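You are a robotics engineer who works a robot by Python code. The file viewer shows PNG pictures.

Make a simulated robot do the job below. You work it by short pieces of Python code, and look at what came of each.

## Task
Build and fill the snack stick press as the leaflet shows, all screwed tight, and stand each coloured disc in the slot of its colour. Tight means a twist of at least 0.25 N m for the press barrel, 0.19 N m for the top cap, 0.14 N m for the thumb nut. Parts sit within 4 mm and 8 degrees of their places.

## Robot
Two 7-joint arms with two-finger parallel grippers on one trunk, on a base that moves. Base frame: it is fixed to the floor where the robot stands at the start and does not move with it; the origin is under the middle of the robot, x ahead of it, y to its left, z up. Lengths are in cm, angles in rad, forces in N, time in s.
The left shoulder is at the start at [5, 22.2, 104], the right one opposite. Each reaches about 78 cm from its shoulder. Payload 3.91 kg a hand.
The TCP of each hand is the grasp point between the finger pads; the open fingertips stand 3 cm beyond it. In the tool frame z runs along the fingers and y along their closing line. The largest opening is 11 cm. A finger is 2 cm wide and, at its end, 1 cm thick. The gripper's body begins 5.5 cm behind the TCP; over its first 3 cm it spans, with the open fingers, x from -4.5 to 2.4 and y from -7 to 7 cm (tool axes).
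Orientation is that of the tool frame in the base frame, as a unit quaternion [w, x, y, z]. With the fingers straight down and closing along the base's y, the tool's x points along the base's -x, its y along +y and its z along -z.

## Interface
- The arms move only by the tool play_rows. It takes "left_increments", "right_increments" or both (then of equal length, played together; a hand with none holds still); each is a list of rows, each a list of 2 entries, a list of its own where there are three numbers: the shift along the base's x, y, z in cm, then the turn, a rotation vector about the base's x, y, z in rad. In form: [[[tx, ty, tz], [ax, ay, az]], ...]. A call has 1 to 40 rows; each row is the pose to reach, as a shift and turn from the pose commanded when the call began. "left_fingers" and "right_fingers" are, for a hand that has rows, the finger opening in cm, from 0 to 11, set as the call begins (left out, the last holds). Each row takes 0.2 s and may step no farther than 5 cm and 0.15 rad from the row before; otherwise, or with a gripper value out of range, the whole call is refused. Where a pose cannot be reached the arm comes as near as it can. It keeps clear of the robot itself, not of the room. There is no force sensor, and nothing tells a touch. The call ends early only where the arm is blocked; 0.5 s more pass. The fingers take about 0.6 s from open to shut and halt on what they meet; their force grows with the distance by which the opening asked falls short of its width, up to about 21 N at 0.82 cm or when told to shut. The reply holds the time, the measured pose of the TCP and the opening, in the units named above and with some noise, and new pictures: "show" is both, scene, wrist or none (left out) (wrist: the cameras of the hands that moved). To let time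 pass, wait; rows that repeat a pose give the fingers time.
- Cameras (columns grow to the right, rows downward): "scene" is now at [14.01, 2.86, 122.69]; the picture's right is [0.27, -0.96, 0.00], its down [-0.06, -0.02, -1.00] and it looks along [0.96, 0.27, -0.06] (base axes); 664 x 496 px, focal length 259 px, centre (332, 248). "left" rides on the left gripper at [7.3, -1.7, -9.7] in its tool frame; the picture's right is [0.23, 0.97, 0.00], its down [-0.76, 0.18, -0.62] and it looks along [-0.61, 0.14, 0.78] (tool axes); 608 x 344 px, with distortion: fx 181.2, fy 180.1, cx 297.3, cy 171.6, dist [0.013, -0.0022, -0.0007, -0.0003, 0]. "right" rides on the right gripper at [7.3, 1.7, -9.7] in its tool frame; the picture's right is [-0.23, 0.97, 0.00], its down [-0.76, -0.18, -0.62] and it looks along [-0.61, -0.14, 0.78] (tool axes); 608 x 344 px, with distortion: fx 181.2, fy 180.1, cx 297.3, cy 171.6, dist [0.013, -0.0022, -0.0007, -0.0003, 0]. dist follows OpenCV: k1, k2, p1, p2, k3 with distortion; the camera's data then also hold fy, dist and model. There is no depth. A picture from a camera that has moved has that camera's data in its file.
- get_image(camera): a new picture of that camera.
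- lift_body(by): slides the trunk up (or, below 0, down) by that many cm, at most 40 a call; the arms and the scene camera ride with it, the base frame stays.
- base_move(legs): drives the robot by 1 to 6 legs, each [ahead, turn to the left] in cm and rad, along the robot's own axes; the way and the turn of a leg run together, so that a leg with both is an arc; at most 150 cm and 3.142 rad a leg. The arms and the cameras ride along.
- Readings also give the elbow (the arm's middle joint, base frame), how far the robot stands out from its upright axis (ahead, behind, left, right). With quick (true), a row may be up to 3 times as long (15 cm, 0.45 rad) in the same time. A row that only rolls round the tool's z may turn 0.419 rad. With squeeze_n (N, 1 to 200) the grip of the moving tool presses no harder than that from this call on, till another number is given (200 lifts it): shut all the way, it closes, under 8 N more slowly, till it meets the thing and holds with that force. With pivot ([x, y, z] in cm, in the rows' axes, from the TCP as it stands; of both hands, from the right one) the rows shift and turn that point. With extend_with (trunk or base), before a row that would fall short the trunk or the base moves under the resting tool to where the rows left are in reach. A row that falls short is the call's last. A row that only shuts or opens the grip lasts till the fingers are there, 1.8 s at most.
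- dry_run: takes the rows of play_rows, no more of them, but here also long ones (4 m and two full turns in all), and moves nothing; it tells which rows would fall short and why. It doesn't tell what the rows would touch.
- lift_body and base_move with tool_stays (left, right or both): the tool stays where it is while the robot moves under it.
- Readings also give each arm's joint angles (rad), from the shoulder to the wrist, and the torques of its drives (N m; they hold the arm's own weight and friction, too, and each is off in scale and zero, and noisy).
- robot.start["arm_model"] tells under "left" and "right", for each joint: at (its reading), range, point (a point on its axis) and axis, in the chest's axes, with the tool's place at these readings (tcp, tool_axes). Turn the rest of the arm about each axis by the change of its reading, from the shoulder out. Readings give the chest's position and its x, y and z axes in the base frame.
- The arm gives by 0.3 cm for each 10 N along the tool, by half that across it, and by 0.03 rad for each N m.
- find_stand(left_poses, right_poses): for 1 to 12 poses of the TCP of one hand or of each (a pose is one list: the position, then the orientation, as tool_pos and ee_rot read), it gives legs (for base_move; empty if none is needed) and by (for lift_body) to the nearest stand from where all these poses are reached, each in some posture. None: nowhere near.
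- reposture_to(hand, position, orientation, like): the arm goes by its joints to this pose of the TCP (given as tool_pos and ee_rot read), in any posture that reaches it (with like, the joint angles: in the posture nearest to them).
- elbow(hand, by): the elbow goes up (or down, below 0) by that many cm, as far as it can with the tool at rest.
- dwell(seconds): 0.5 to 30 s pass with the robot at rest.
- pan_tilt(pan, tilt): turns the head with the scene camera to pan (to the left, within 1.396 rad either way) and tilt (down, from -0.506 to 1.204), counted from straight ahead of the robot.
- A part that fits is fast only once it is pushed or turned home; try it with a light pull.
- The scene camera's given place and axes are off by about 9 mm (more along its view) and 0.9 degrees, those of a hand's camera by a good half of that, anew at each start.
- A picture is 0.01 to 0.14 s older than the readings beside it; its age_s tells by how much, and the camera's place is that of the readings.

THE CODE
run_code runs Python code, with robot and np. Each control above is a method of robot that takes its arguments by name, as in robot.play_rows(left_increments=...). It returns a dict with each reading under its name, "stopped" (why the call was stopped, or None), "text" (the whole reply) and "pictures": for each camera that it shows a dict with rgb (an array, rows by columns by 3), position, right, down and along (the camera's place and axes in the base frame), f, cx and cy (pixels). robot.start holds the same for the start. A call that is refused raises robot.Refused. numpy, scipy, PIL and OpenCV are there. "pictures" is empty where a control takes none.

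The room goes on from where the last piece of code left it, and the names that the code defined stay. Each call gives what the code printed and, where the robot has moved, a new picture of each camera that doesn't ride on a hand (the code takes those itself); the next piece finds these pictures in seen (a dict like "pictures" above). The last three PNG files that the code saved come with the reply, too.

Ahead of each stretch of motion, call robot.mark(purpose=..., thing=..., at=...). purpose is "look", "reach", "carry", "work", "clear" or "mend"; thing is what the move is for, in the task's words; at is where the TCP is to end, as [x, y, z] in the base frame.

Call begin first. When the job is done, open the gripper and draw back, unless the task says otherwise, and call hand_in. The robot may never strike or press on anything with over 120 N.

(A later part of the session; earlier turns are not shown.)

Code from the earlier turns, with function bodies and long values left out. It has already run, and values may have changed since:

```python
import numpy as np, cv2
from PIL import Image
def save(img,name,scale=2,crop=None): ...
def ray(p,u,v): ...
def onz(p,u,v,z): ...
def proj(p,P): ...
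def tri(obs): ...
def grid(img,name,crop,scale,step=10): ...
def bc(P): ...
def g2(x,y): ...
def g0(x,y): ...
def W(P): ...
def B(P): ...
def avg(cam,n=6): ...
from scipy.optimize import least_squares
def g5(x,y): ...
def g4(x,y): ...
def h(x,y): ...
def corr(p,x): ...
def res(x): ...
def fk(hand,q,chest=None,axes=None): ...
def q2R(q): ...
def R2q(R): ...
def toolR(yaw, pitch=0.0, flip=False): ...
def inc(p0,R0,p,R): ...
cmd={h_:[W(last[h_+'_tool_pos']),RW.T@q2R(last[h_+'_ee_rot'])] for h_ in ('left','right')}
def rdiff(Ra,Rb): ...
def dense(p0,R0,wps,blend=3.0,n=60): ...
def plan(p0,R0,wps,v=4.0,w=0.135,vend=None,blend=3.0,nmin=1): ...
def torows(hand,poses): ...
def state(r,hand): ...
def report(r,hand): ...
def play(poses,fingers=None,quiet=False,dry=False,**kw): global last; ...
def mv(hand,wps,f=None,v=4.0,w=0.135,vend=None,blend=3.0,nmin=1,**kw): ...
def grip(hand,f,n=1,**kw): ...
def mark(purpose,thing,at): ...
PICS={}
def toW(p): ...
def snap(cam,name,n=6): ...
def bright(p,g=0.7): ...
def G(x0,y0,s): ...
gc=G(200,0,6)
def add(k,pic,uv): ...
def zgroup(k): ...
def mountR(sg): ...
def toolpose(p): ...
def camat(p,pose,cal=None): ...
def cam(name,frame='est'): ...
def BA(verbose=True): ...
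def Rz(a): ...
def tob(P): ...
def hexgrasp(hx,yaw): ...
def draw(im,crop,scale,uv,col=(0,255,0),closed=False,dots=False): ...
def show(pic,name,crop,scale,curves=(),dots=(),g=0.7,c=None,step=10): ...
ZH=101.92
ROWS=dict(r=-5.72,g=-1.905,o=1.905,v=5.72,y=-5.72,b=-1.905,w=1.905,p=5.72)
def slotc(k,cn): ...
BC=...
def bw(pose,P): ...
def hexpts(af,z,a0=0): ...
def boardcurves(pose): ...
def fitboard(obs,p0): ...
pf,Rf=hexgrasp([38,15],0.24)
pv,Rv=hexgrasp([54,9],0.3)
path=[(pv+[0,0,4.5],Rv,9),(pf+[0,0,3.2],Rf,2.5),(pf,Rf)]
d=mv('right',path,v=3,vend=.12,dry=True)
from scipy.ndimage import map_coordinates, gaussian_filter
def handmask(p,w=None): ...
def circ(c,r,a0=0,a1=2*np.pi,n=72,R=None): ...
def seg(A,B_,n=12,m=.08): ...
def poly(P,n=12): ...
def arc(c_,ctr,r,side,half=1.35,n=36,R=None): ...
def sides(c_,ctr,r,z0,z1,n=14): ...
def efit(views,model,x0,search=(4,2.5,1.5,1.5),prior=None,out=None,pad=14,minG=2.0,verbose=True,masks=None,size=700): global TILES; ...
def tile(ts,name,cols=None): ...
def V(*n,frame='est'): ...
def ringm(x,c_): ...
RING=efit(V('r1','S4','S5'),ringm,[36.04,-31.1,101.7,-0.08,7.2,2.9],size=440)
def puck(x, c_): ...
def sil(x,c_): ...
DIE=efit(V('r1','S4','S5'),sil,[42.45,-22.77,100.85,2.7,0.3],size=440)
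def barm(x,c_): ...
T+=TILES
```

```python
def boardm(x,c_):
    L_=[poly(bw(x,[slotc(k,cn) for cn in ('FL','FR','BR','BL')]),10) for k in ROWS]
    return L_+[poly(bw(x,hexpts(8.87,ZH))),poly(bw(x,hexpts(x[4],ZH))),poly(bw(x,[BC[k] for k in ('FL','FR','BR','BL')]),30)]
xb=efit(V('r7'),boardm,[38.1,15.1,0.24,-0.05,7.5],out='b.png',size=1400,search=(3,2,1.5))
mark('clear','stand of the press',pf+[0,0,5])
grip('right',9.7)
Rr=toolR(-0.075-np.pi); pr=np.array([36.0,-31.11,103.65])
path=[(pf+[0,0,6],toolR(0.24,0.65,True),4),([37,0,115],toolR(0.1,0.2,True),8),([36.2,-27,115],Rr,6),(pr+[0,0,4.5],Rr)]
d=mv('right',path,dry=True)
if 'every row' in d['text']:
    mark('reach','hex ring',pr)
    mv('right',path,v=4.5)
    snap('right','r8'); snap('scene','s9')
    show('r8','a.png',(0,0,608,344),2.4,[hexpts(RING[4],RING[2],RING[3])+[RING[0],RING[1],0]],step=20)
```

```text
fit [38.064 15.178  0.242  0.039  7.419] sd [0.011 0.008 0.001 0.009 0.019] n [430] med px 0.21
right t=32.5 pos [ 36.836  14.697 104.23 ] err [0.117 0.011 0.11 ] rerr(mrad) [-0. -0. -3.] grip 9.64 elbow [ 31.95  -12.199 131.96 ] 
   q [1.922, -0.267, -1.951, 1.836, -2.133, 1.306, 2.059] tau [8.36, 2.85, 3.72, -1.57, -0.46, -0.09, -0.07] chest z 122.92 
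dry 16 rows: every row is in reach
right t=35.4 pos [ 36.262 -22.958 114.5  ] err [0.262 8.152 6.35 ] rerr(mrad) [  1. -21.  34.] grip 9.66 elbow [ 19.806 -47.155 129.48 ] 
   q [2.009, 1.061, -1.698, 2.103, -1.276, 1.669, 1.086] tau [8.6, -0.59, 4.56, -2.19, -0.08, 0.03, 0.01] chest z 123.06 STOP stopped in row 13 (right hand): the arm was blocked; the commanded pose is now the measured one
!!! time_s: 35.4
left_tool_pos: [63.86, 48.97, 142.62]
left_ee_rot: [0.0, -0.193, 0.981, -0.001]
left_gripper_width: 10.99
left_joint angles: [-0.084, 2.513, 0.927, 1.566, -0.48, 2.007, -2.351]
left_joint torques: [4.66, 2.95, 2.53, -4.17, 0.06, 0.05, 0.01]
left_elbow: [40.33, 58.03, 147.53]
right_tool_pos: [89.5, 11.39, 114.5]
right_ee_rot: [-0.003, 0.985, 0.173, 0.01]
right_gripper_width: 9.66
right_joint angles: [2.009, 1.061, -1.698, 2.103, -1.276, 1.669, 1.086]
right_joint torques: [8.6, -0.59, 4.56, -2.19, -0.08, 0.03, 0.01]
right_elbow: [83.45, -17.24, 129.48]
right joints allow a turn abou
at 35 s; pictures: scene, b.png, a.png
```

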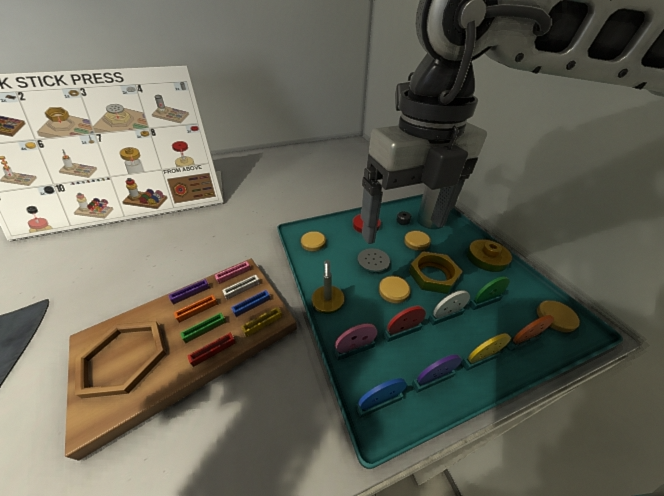

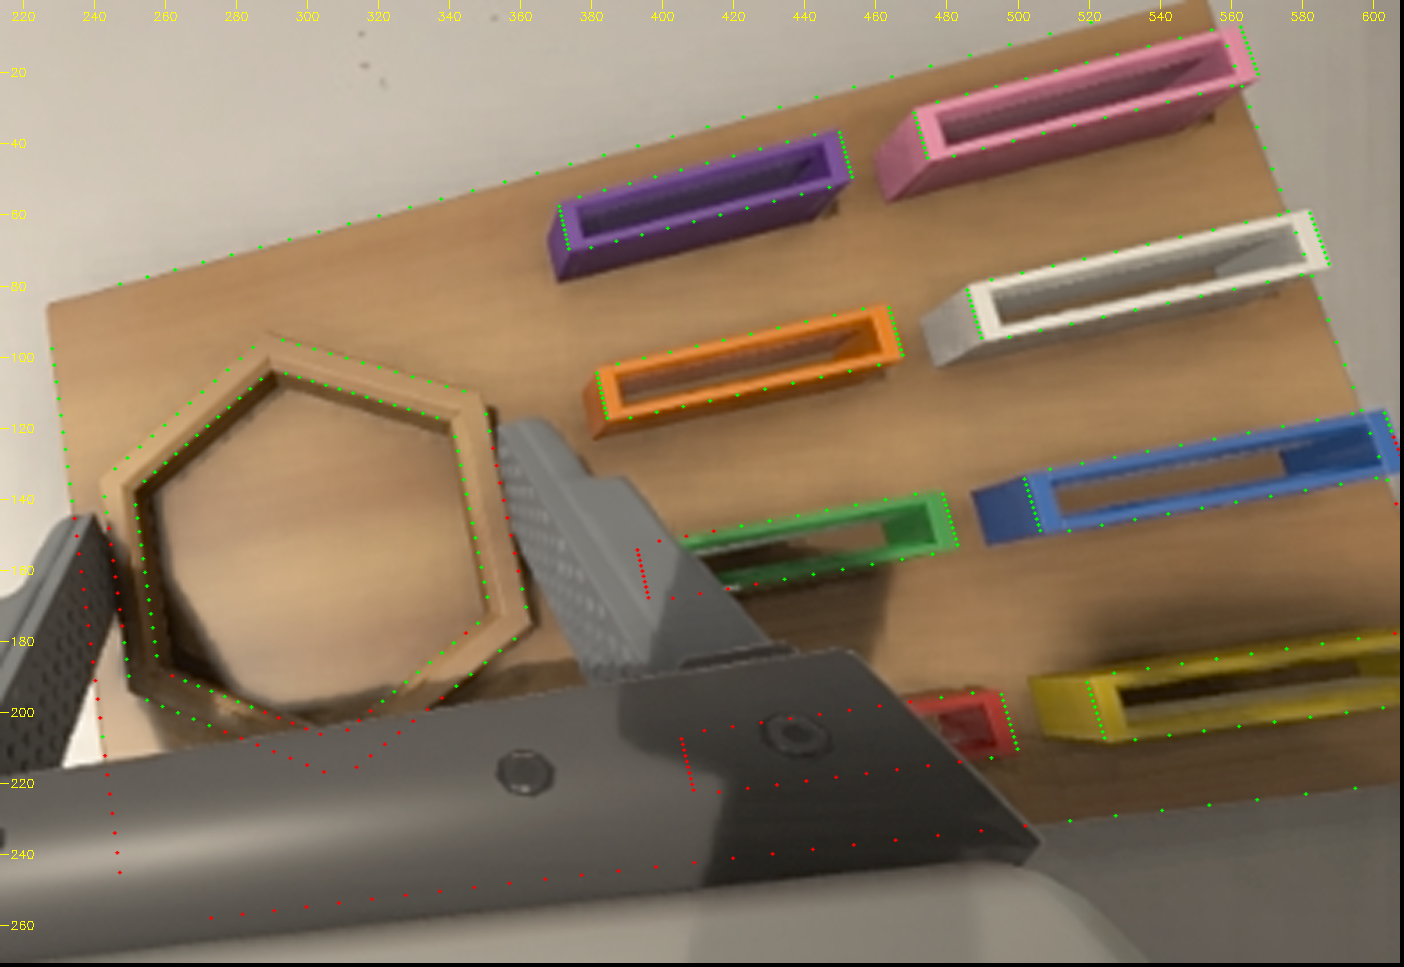

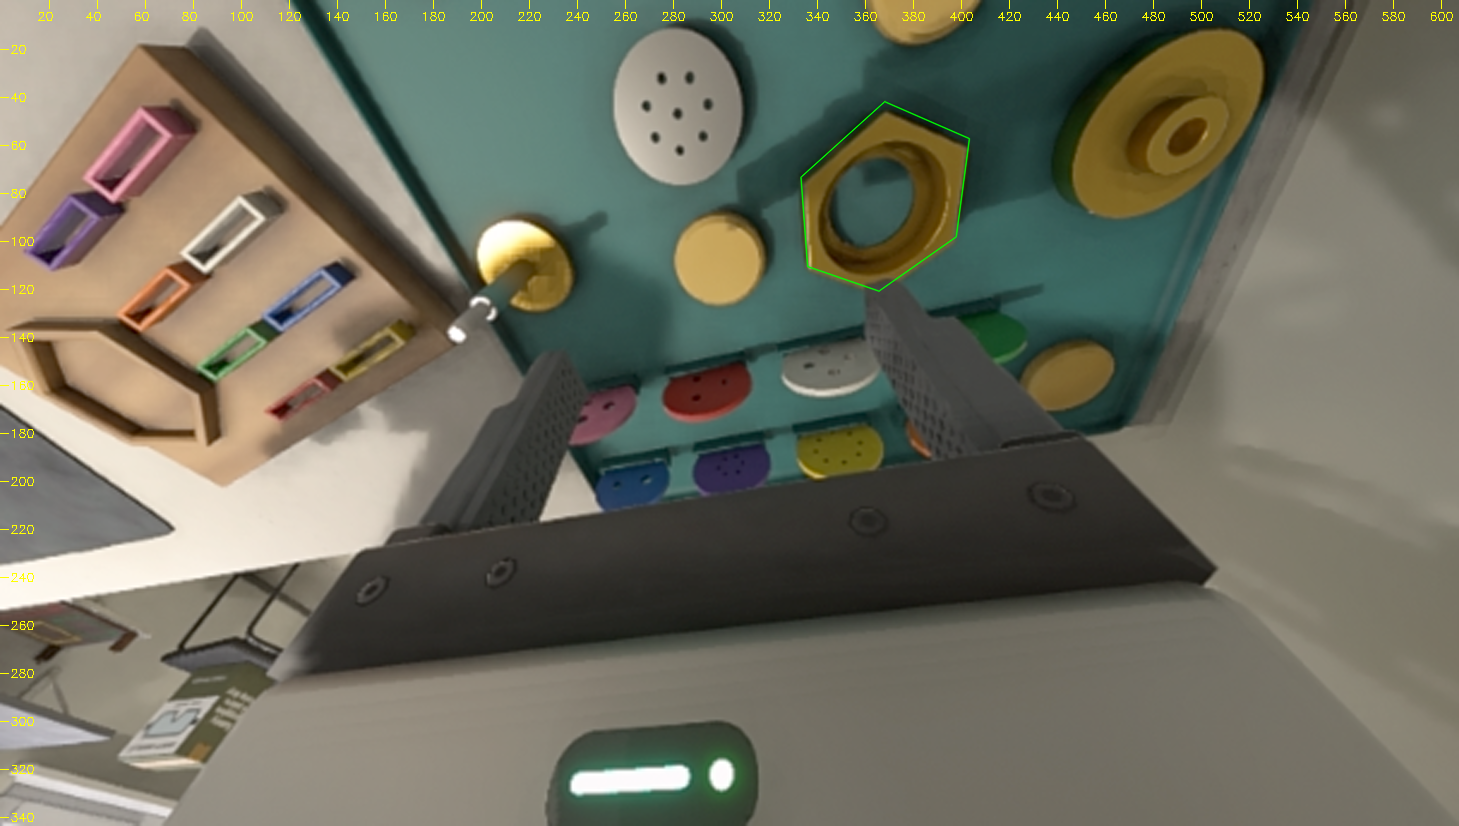

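```python
mark('mend','room between right elbow and wall',[35.5,-13,114.5])
r=robot.elbow(hand='right',by=8); print(W(r['right_elbow']),W(r['right_tool_pos']),r['stopped'])
if W(r['right_elbow'])[1]>-45:
    r=robot.base_move(legs=[[-24,0],[13.1,0.8],[13.1,-0.8]]); last=r; print(r['text'])
    print(W([*r['robot x, y, heading'][:2],0]),W(r['right_tool_pos']),W(r['right_elbow']))
```

```text
[ 19.906 -46.99  129.89 ] [ 36.223 -22.921 114.48 ] stopped (right hand): the arm was blocked; the commanded pose is now the measured one
at 36 s; pictures: scene
```

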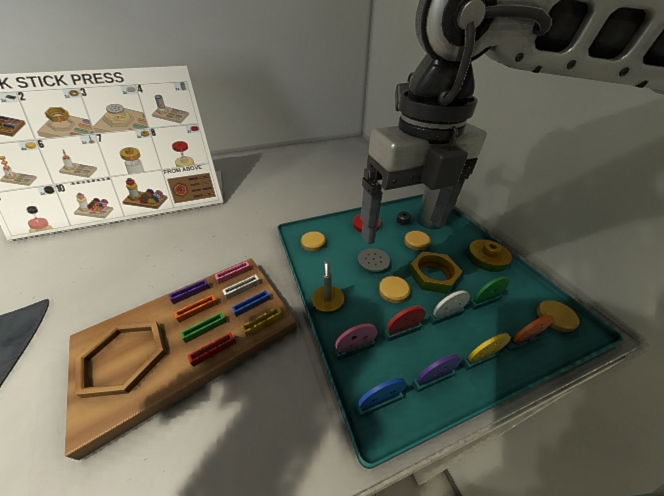

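```python
print(r['text'])
mark('look','right elbow at the wall',[36.2,-22.9,114.5])
r=robot.pan_tilt(pan=-1.35,tilt=0.15); last=r
snap('scene','s10'); show('s10','a.png',(0,0,664,496),2,dots=[[W(r['right_elbow'])]],step=40)
print(r['right_joint torques'],r['stands out'])
```

```text
time_s: 36.2
left_tool_pos: [63.82, 48.98, 142.64]
left_ee_rot: [0.0, -0.193, 0.981, -0.001]
left_gripper_width: 10.99
left_joint angles: [-0.084, 2.513, 0.927, 1.564, -0.48, 2.007, -2.353]
left_joint torques: [4.57, 3.43, 2.52, -4.04, 0.06, 0.03, 0.04]
left_elbow: [40.33, 58.03, 147.53]
right_tool_pos: [89.45, 11.41, 114.48]
right_ee_rot: [-0.002, 0.985, 0.173, 0.01]
right_gripper_width: 9.66
right_joint angles: [2.028, 1.059, -1.719, 2.105, -1.271, 1.66, 1.084]
right_joint torques: [8.09, 0.05, 4.56, -1.97, -0.05, -0.04, -0.02]
right_elbow: [83.48, -17.05, 129.89]
right hand out of reach, approached as far as the arm can: row 1
trunk travel left (down, up): [-47.2, 1.0]
robot x, y, heading: [47.29, 18.9, 0.389]
stands out: [45.9, 29.3, 46.1, 53.4]
chest position: [47.07, 19.36, 123.05]
chest axes: [[0.9254, 0.379, -0.0002], [-0.379, 0.9254, -0.0017], [-0.0005, 0.0016, 1.0]]
head pan, tilt: [-0.379, 0.723]
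stopped (right hand): the arm was blocked; the commanded pose is now the measured one
[7.89, -0.06, 4.63, -2.19, -0.05, -0.03, -0.03] [45.9, 29.3, 46.1, 53.4]
at 38 s; pictures: scene, a.png
```

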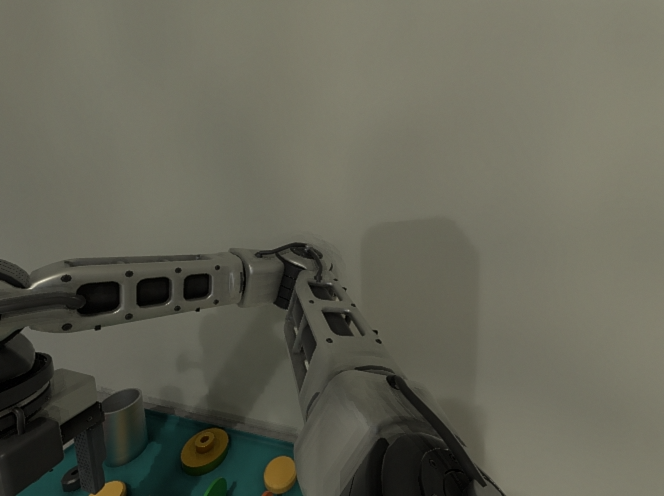

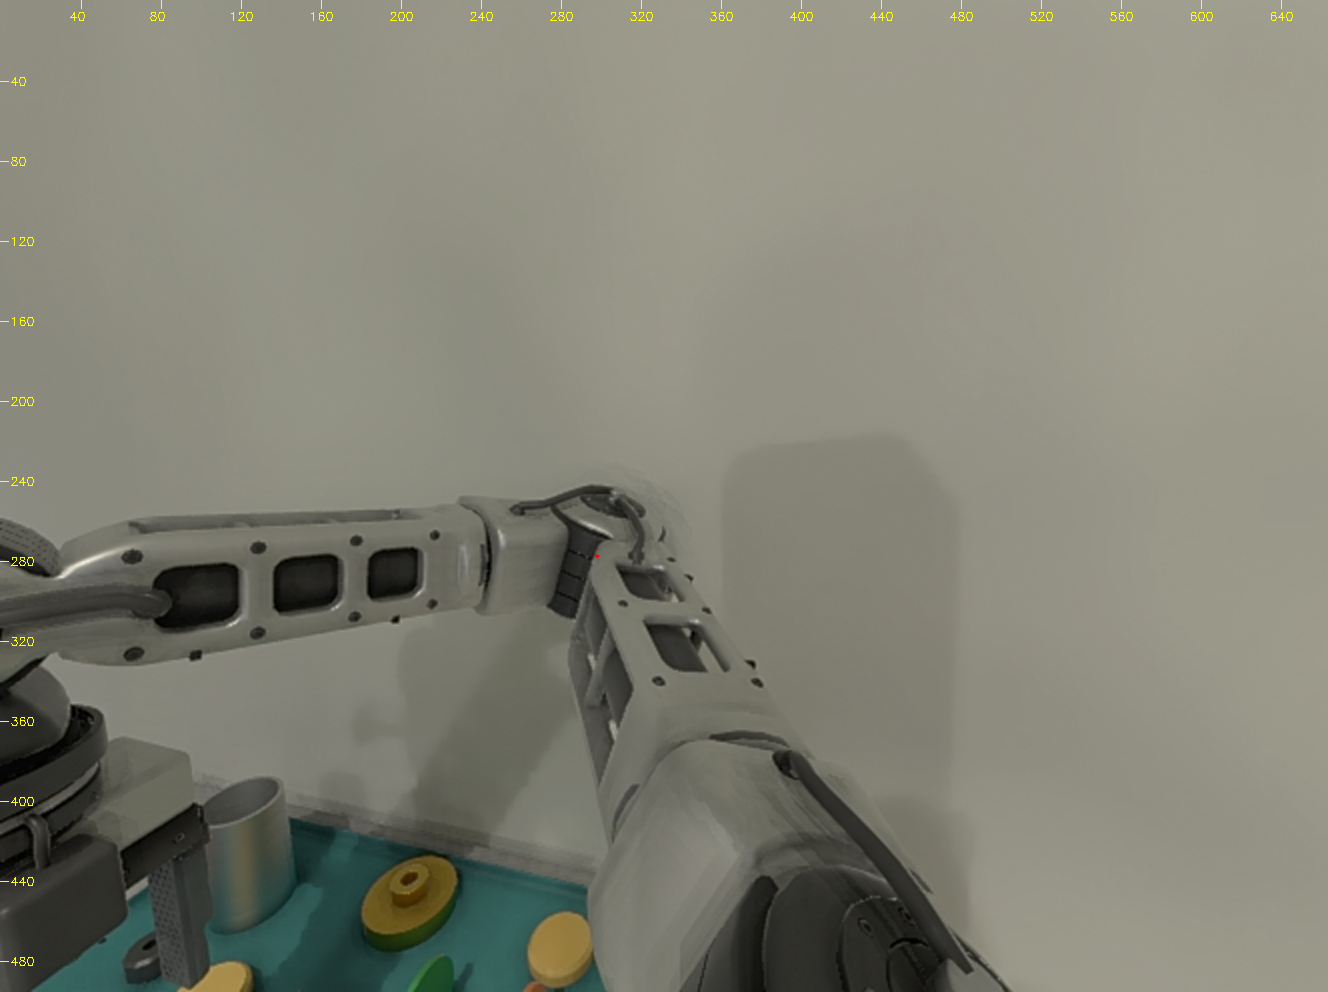

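```python
def sync(hand,r=None):
    p,R=state(r or last,hand); cmd[hand]=[p,R]
sync('right')
mark('mend','right elbow, off the wall',[37,-13,116])
r=mv('right',[([37,-13,116],toolR(-np.pi-0.075))],v=3)
print(r['stands out'],r['chest axes'])
```

```text
right t=39.5 pos [ 36.829 -13.215 116.09 ] err [-0.171 -0.215  0.09 ] rerr(mrad) [ 6.  1. -1.] grip 9.66 elbow [ 26.432 -40.295 133.25 ] 
   q [2.035, 0.724, -1.689, 1.993, -1.175, 1.6, 1.33] tau [9.99, -1.14, 5.1, -2.22, -0.06, -0.09, 0.02] chest z 122.89 
[46.8, 29.3, 45.8, 46.6] [[0.9254, 0.379, 0.0], [-0.379, 0.9254, 0.0001], [0.0001, -0.0001, 1.0]]
at 39 s; pictures: scene
```

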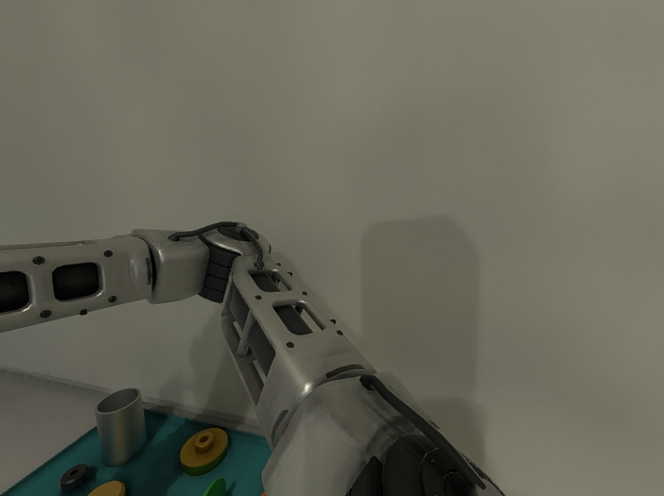

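```python
mark('mend','stand 10 cm further from the wall',[36.5,-3,116])
robot.pan_tilt(pan=-0.25,tilt=0.8)
r=robot.base_move(legs=[[-24,0],[13.1,0.8],[13.1,-0.8]]); last=r; print(r['text'])
print(W([*r['robot x, y, heading'][:2],0]),W(r['right_tool_pos']),W(r['right_elbow']))
snap('scene','s11')
BP=xb[:3].copy()
show('s11','a.png',(0,0,664,496),2.2,boardcurves(BP)+[hexpts(RING[4],RING[2],RING[3])+[RING[0],RING[1],0],circ(DIE[:3],DIE[3])[0]],step=40)
```

```text
time_s: 47.2
left_tool_pos: [59.38, 58.41, 142.65]
left_ee_rot: [0.0, -0.203, 0.979, 0.0]
left_gripper_width: 10.99
left_joint angles: [-0.086, 2.515, 0.927, 1.562, -0.48, 2.009, -2.353]
left_joint torques: [5.0, 2.52, 2.49, -3.83, 0.05, -0.01, 0.04]
left_elbow: [35.51, 67.15, 147.81]
right_tool_pos: [82.31, 30.58, 116.13]
right_ee_rot: [-0.005, 0.986, 0.166, -0.001]
right_gripper_width: 9.66
right_joint angles: [2.033, 0.726, -1.686, 1.997, -1.176, 1.599, 1.332]
right_joint torques: [9.89, -1.39, 4.96, -2.7, -0.05, 0.03, -0.02]
right_elbow: [83.21, 1.57, 133.27]
trunk travel left (down, up): [-47.1, 1.1]
robot x, y, heading: [43.06, 28.37, 0.406]
stands out: [46.7, 29.3, 45.9, 46.6]
chest position: [43.09, 28.35, 123.05]
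chest axes: [[0.9188, 0.3948, 0.0003], [-0.3948, 0.9188, -0.0001], [-0.0004, 0.0, 1.0]]
head pan, tilt: [-0.25, 0.798]
[-0.268 10.366  0.   ] [ 36.887  -2.475 116.13 ] [ 26.718 -29.659 133.27 ]
at 47 s; pictures: scene, a.png
```

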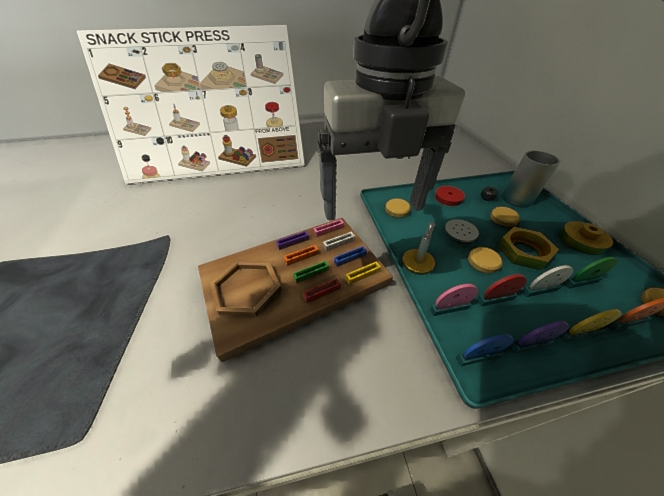

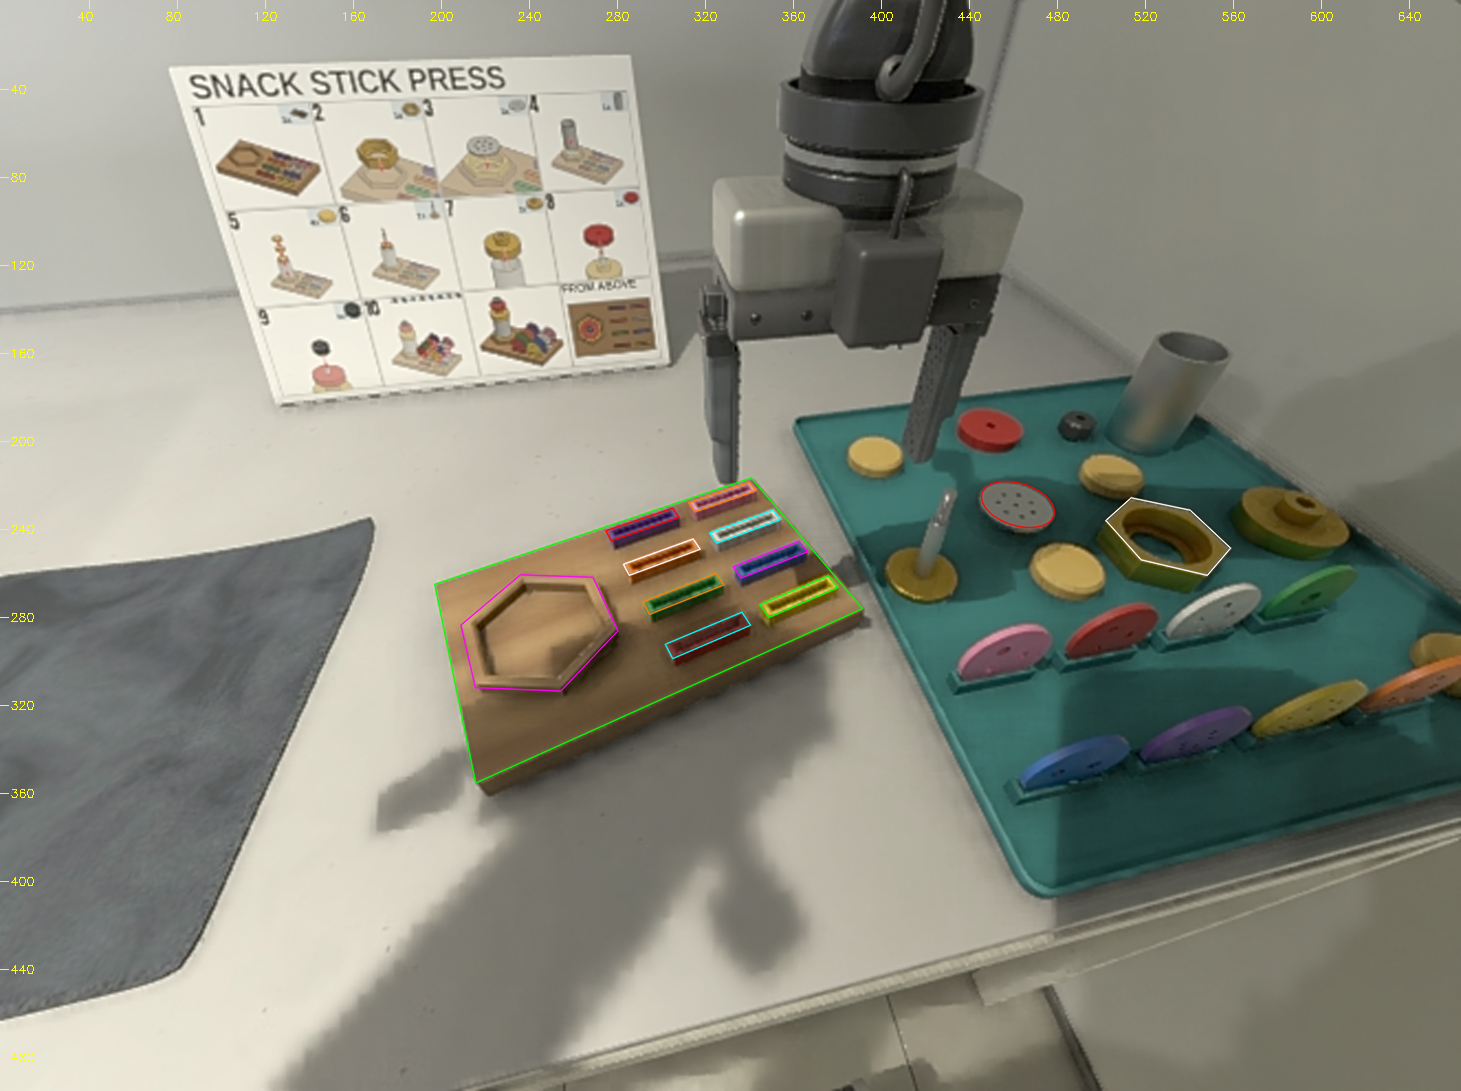

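```python
cmd['right']=[np.array([36.92,-2.3,116.03]),toolR(-np.pi-0.075+0.019)]; sync('left')
path=[([36.2,-24,115],Rr,7),(pr+[0,0,4.0],Rr)]
d=mv('right',path,dry=True)
if 'every row' in d['text']:
    mark('reach','hex ring',pr)
    r=mv('right',path,f=8.4,v=4.5); print(r['stands out'])
    snap('right','r9'); snap('scene','s12')
    x9=efit(V('r9'),ringm,RING,prior=lambda x:(x[2]-101.63)/.05,out='a.png',size=900)
    efit(V('r8','r9','r1','s11','S5'),ringm,RING)
    print(cam('r9')['tool'][0],cmd['right'][0])
```

```text
dry 10 rows: every row is in reach
right t=49.4 pos [ 35.851 -31.608 107.67 ] err [-0.149 -0.498  0.02 ] rerr(mrad) [ 8.  0. -1.] grip 8.38 elbow [  9.174 -41.294 123.61 ] 
   q [1.859, 1.529, -1.74, 1.92, -1.513, 1.674, 0.485] tau [5.57, -2.56, 5.69, -0.97, -0.13, -0.06, -0.05] chest z 123.05 
[45.3, 29.3, 45.8, 57.7]
fit [ 35.875 -31.217 101.63   -0.077   7.087   2.997] sd [0.046 0.021 0.1   0.012 0.052 0.023] n [144] med px 0.16
fit [ 35.958 -31.153 101.581  -0.081   7.269   2.97 ] sd [0.011 0.012 0.017 0.01  0.022 0.011] n [66, 122, 144, 144, 144] med px 0.24
[ 35.895 -31.632 107.636] [ 36.   -31.11 107.65]
at 49 s; pictures: scene, a.png
```

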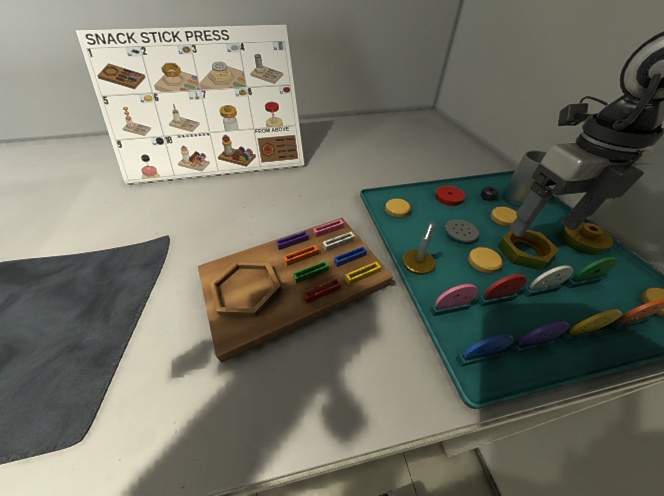

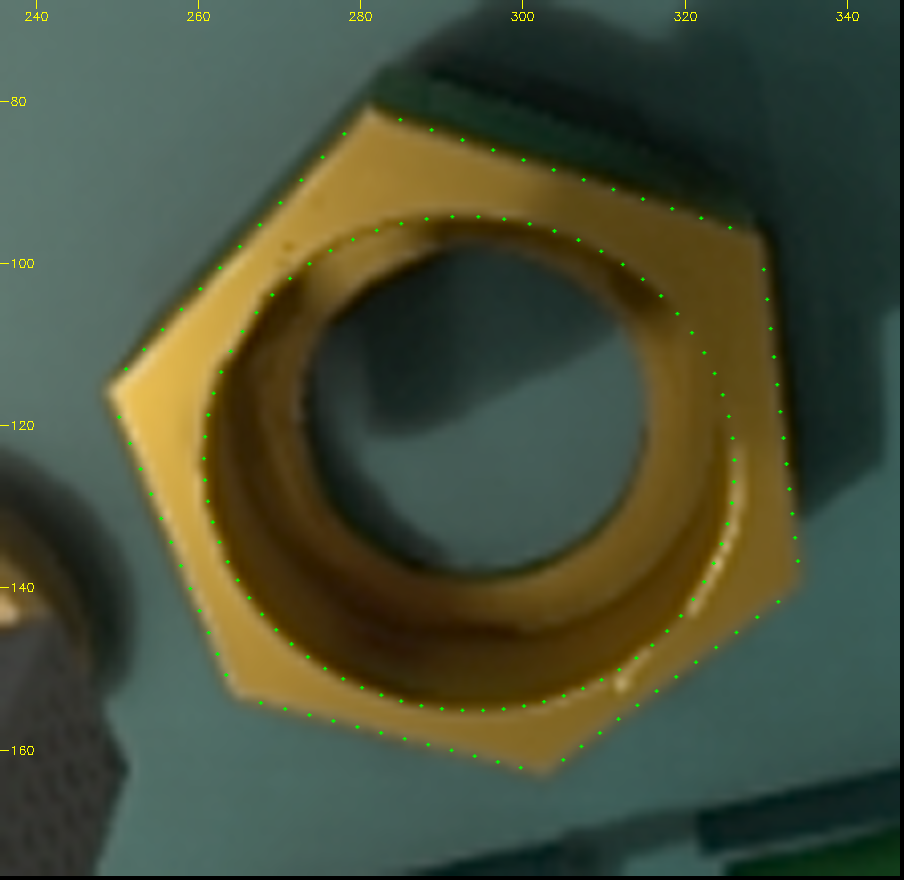

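```python
def resync(name):
    p=PICS[name]; tp,tR=cam(name)['tool']; cmd[p['cam']]=[tp.copy(),tR.copy()]
resync('r9')
pr=np.array([x9[0],x9[1],103.65]); Rr=toolR(-np.pi-0.078)
mark('reach','hex ring',pr)
mv('right',[(pr+[0,0,2],Rr,1),(pr,Rr)],v=2)
r=grip('right',0)
snap('right','r10')
xt=efit(V('r10'),ringm,[*x9[:3],-0.078,7.15,3.0],prior=lambda x:(x[2]-101.63)/.1,out='a.png',size=900)
print(cam('r10')['tool'][0])
```

```text
right t=50.7 pos [ 35.969 -31.03  103.59 ] err [ 0.094  0.187 -0.06 ] rerr(mrad) [4. 1. 4.] grip 8.38 elbow [  9.28  -41.219 123.05 ] 
   q [1.772, 1.529, -1.787, 1.944, -1.564, 1.55, 0.506] tau [5.55, -1.8, 5.37, -0.69, -0.08, -0.12, -0.06] chest z 123.05 
right t=51.6 pos [ 35.957 -31.058 103.57 ] err [ 0.083  0.16  -0.08 ] rerr(mrad) [ 0.  0. -6.] grip 7.13 elbow [  9.28  -41.219 123.05 ] 
   q [1.77, 1.529, -1.787, 1.946, -1.567, 1.55, 0.517] tau [5.96, -2.07, 5.6, -0.38, -0.06, -0.04, -0.03] chest z 123.05 
fit [ 35.947 -31.021 101.63   -0.078   7.078   2.988] sd [0.119 0.042 0.2   0.01  0.126 0.053] n [117] med px 0.18
[ 35.909 -31.039 103.595]
at 52 s; pictures: scene, a.png
```

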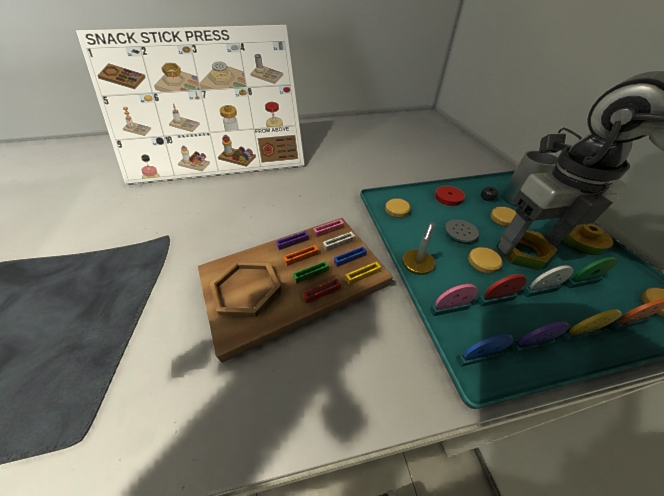

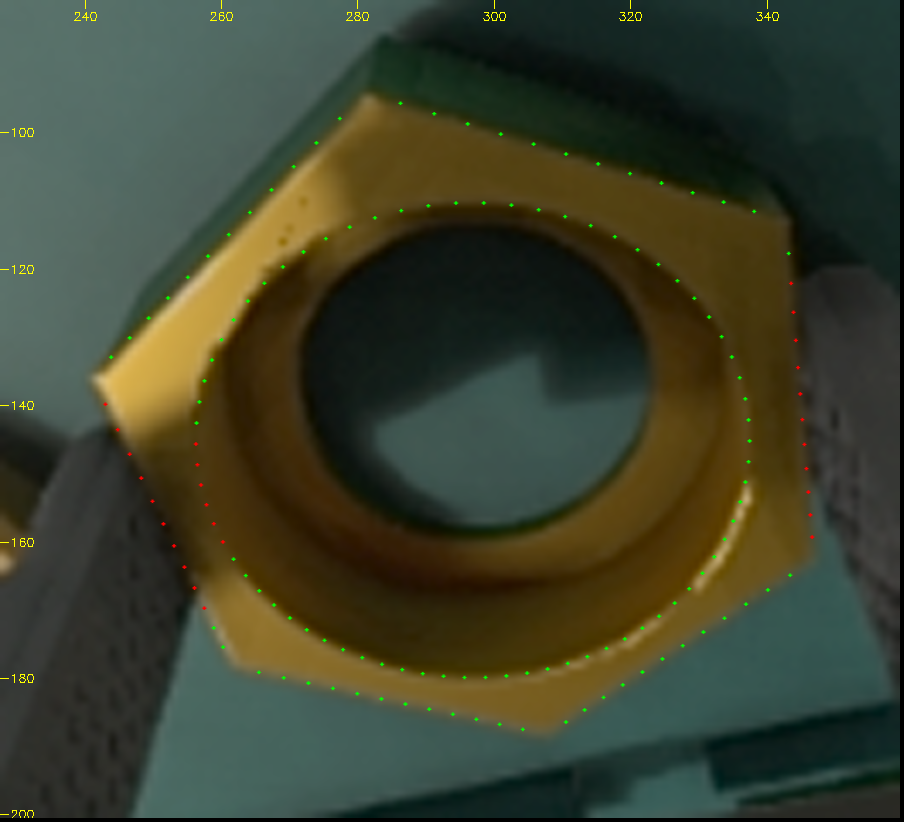

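```python
def ledgem(x,c_): return [circ([xt[0],xt[1],x[0]],x[1]),arc(c_,[xt[0],xt[1],x[0]],2.99,'far',1.3)]
xl=efit(V('r10'),ledgem,[100.1,2.1],search=(3,2,1.5)); T=list(TILES)
Rp=toolR(BP[2]-np.pi); pp=np.array([BP[0],BP[1],105.12])
path=[(pr+[0,0,11],Rr,6),([37.5,-4,114.5],toolR(-np.pi+0.12),8),(pp+[0,0,4.5],Rp,3),(pp+[0,0,2.4],Rp)]
d=mv('right',path,dry=True)
if 'every row' in d['text']:
    mark('carry','hex ring',pp)
    r=mv('right',path,v=4.2)
    snap('right','r11'); snap('scene','s13')
    tp=cam('r11')['tool'][0]
    xt2=efit(V('r11'),ringm,[tp[0],tp[1],tp[2]-1.97,BP[2],7.1,3.0],prior=lambda x:(x[2]-(tp[2]-1.965))/.05); T+=TILES
    def boardm2(x,c_):
        L_=[poly(bw(x,[slotc(k,cn) for cn in ('FL','FR','BR','BL')]),10) for k in ROWS]
        return L_+[poly(bw(x,[BC[k] for k in ('FL','FR','BR','BL')]),30)]
    xb2=efit(V('r11'),boardm2,[*BP,0.04],search=(4,2.5,1.5))
    tile(T,'b.png')
    show('r11','a.png',(150,0,608,260),3.2,boardcurves(xb2)+[bw(xb2,hexpts(7.42,ZH))],step=20); print(tp)
```

```text
fit [99.881  2.128] sd [0.021 0.01 ] n [100] med px 0.18
dry 17 rows: every row is in reach
right t=55.3 pos [ 38.292  15.322 107.57 ] err [0.228 0.144 0.05 ] rerr(mrad) [ 0.  2. -0.] grip 7.13 elbow [ 34.122 -12.938 130.16 ] 
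   q [1.82, 0.126, -1.723, 1.642, -1.33, 1.436, 1.255] tau [11.94, 1.05, 5.76, -2.26, -0.07, -0.02, 0.02] chest z 123.06 
fit [ 38.254  15.294 105.623   0.267   7.002   2.995] sd [0.064 0.014 0.1   0.015 0.071 0.028] n [112] med px 0.22
fit [37.812 15.129  0.24   0.032] sd [0.016 0.013 0.001 0.012] n [311] med px 0.19
[ 38.21   15.255 107.588]
at 55 s; pictures: scene, b.png, a.png
```

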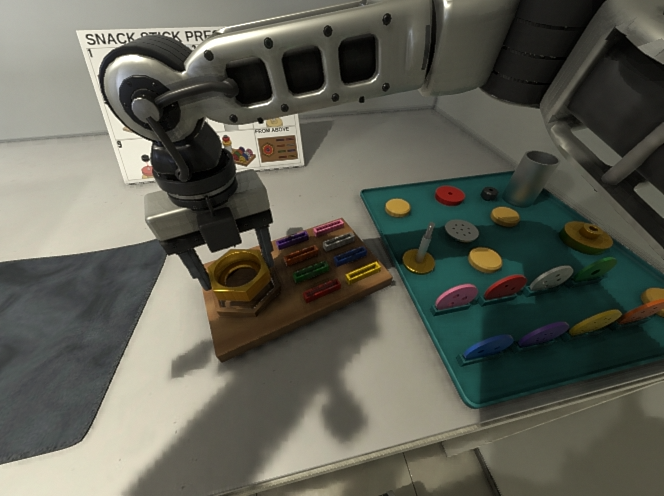

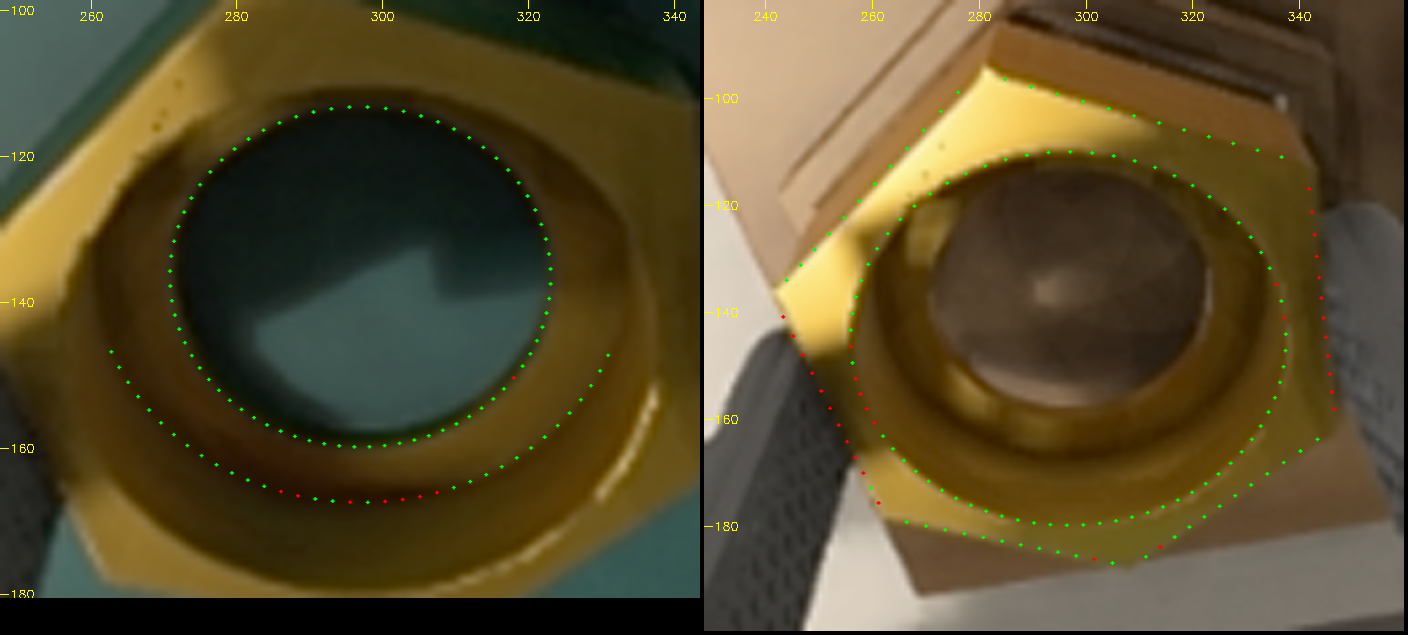

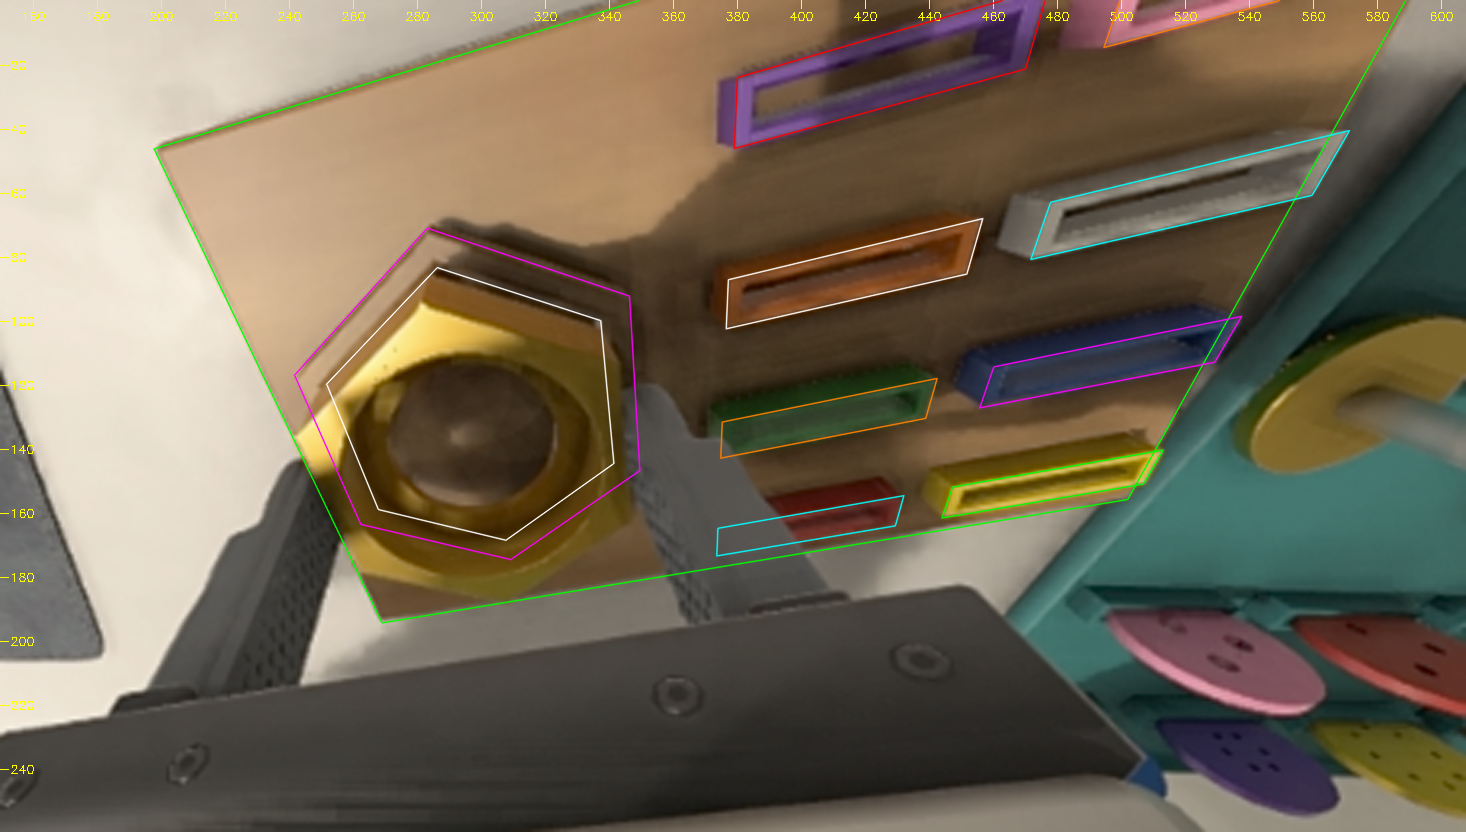

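```python
xs=efit(V('s13'),ringm,[38.2,15.25,105.62,0.24,7.15,3.0],prior=lambda x:[(x[2]-105.62)/.02,(x[3]-.24)/.01],search=(2.5,1.5,1.5)); T=list(TILES)
xbs=efit(V('s12'),lambda x,c_:boardm([*x,7.42],c_),[*BP,0.04],search=(2.5,1.5),prior=lambda x:(x[3]-.03)/.02); T+=TILES
xbs=efit(V('s13'),boardm2,[*BP,0.04],search=(2.5,1.5),prior=lambda x:(x[3]-.03)/.02); T+=TILES
tile(T,'a.png',2)
```

```text
fit [ 38.161  15.219 105.62    0.249   7.173   2.976] sd [0.041 0.019 0.04  0.018 0.038 0.017] n [144] med px 0.15
fit [38.03  15.126  0.237  0.047] sd [0.046 0.014 0.002 0.036] n [524] med px 0.33
fit [37.909 15.113  0.243  0.089] sd [0.043 0.014 0.002 0.035] n [413] med px 0.3
at 55 s; pictures: a.png
```

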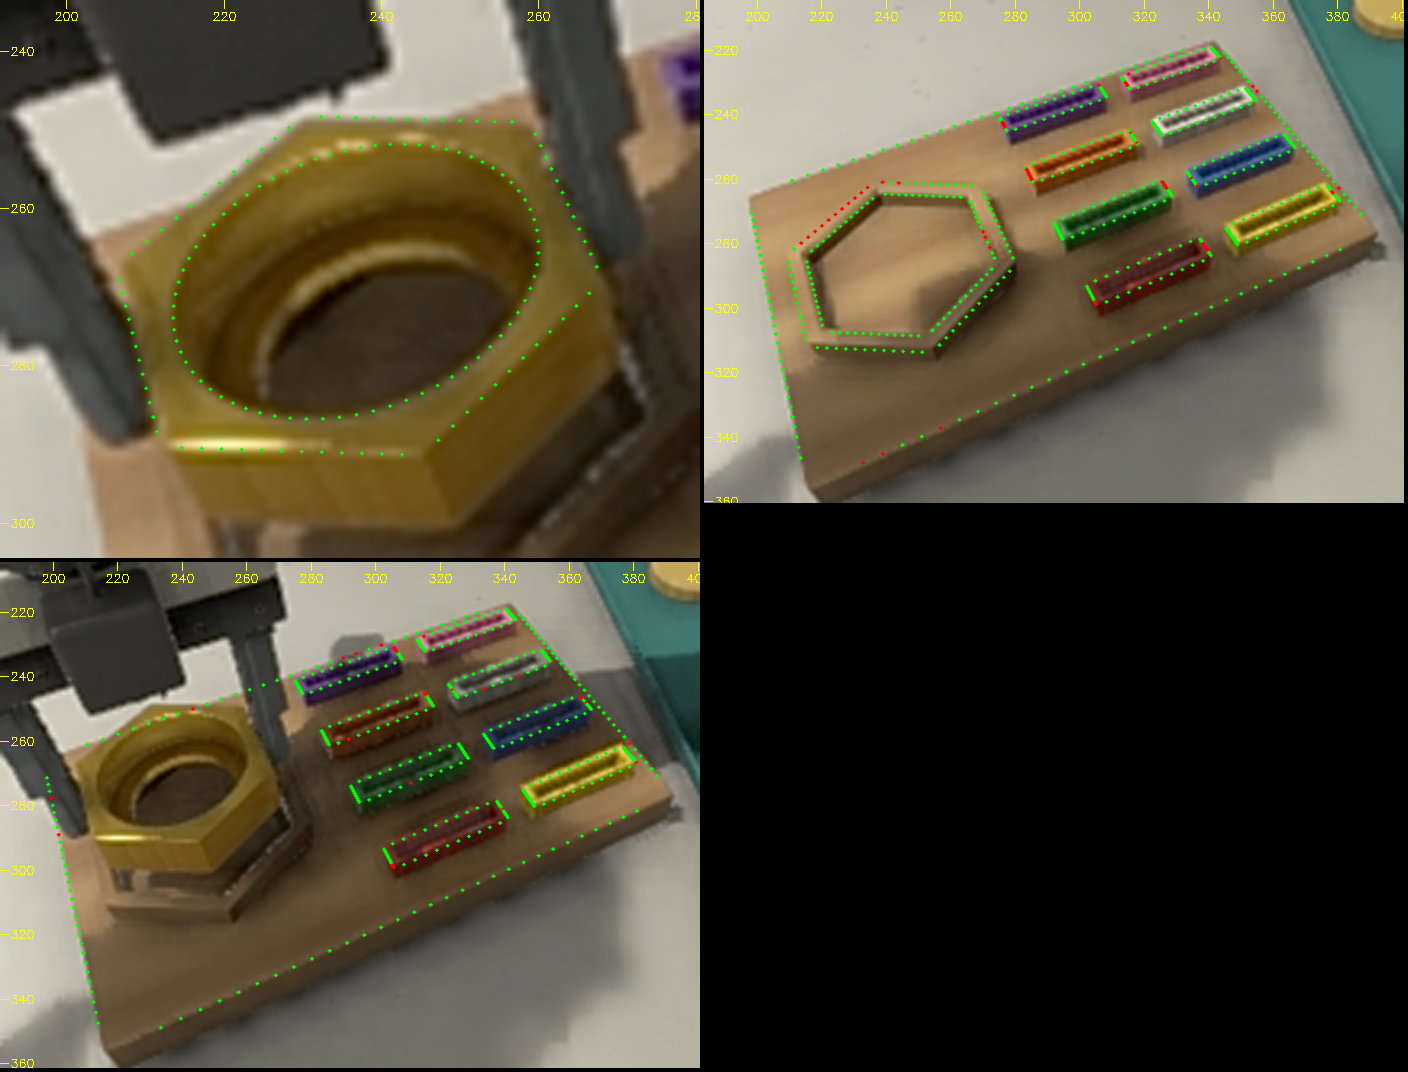

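```python
resync('r11')
pp=cmd['right'][0]+[-0.35,-0.13,0]; pp[2]=105.12; Rp=toolR(0.241-np.pi)
mv('right',[(pp+[0,0,1.6],Rp,.4),(pp+[0,0,0.6],Rp)],v=1.0)
snap('right','r12'); snap('scene','s14')
tp=cam('r12')['tool'][0]
xt2=efit(V('r12'),ringm,[tp[0],tp[1],tp[2]-1.97,BP[2],7.1,3.0],prior=lambda x:(x[2]-(tp[2]-1.965))/.05); T=list(TILES)
xb2=efit(V('r12'),boardm2,xb2,search=(4,2.5,1.5)); print(tp)
T.append(show('s14',None,(190,230,300,330),7))
tile(T,'a.png')
```

```text
right t=56.3 pos [ 37.877  15.233 105.76 ] err [0.017 0.108 0.04 ] rerr(mrad) [-2.  2.  0.] grip 7.13 elbow [ 34.417 -12.983 129.06 ] 
   q [1.794, 0.127, -1.751, 1.665, -1.363, 1.405, 1.276] tau [11.43, 0.47, 5.8, -1.32, 0.21, -0.17, -0.1] chest z 122.88 
fit [ 37.948  15.241 103.833   0.261   6.996   2.995] sd [0.064 0.013 0.1   0.012 0.069 0.028] n [115] med px 0.18
fit [37.847 15.189  0.24   0.119] sd [0.02  0.013 0.001 0.011] n [294] med px 0.22
[ 37.907  15.205 105.798]
at 56 s; pictures: scene, a.png
```

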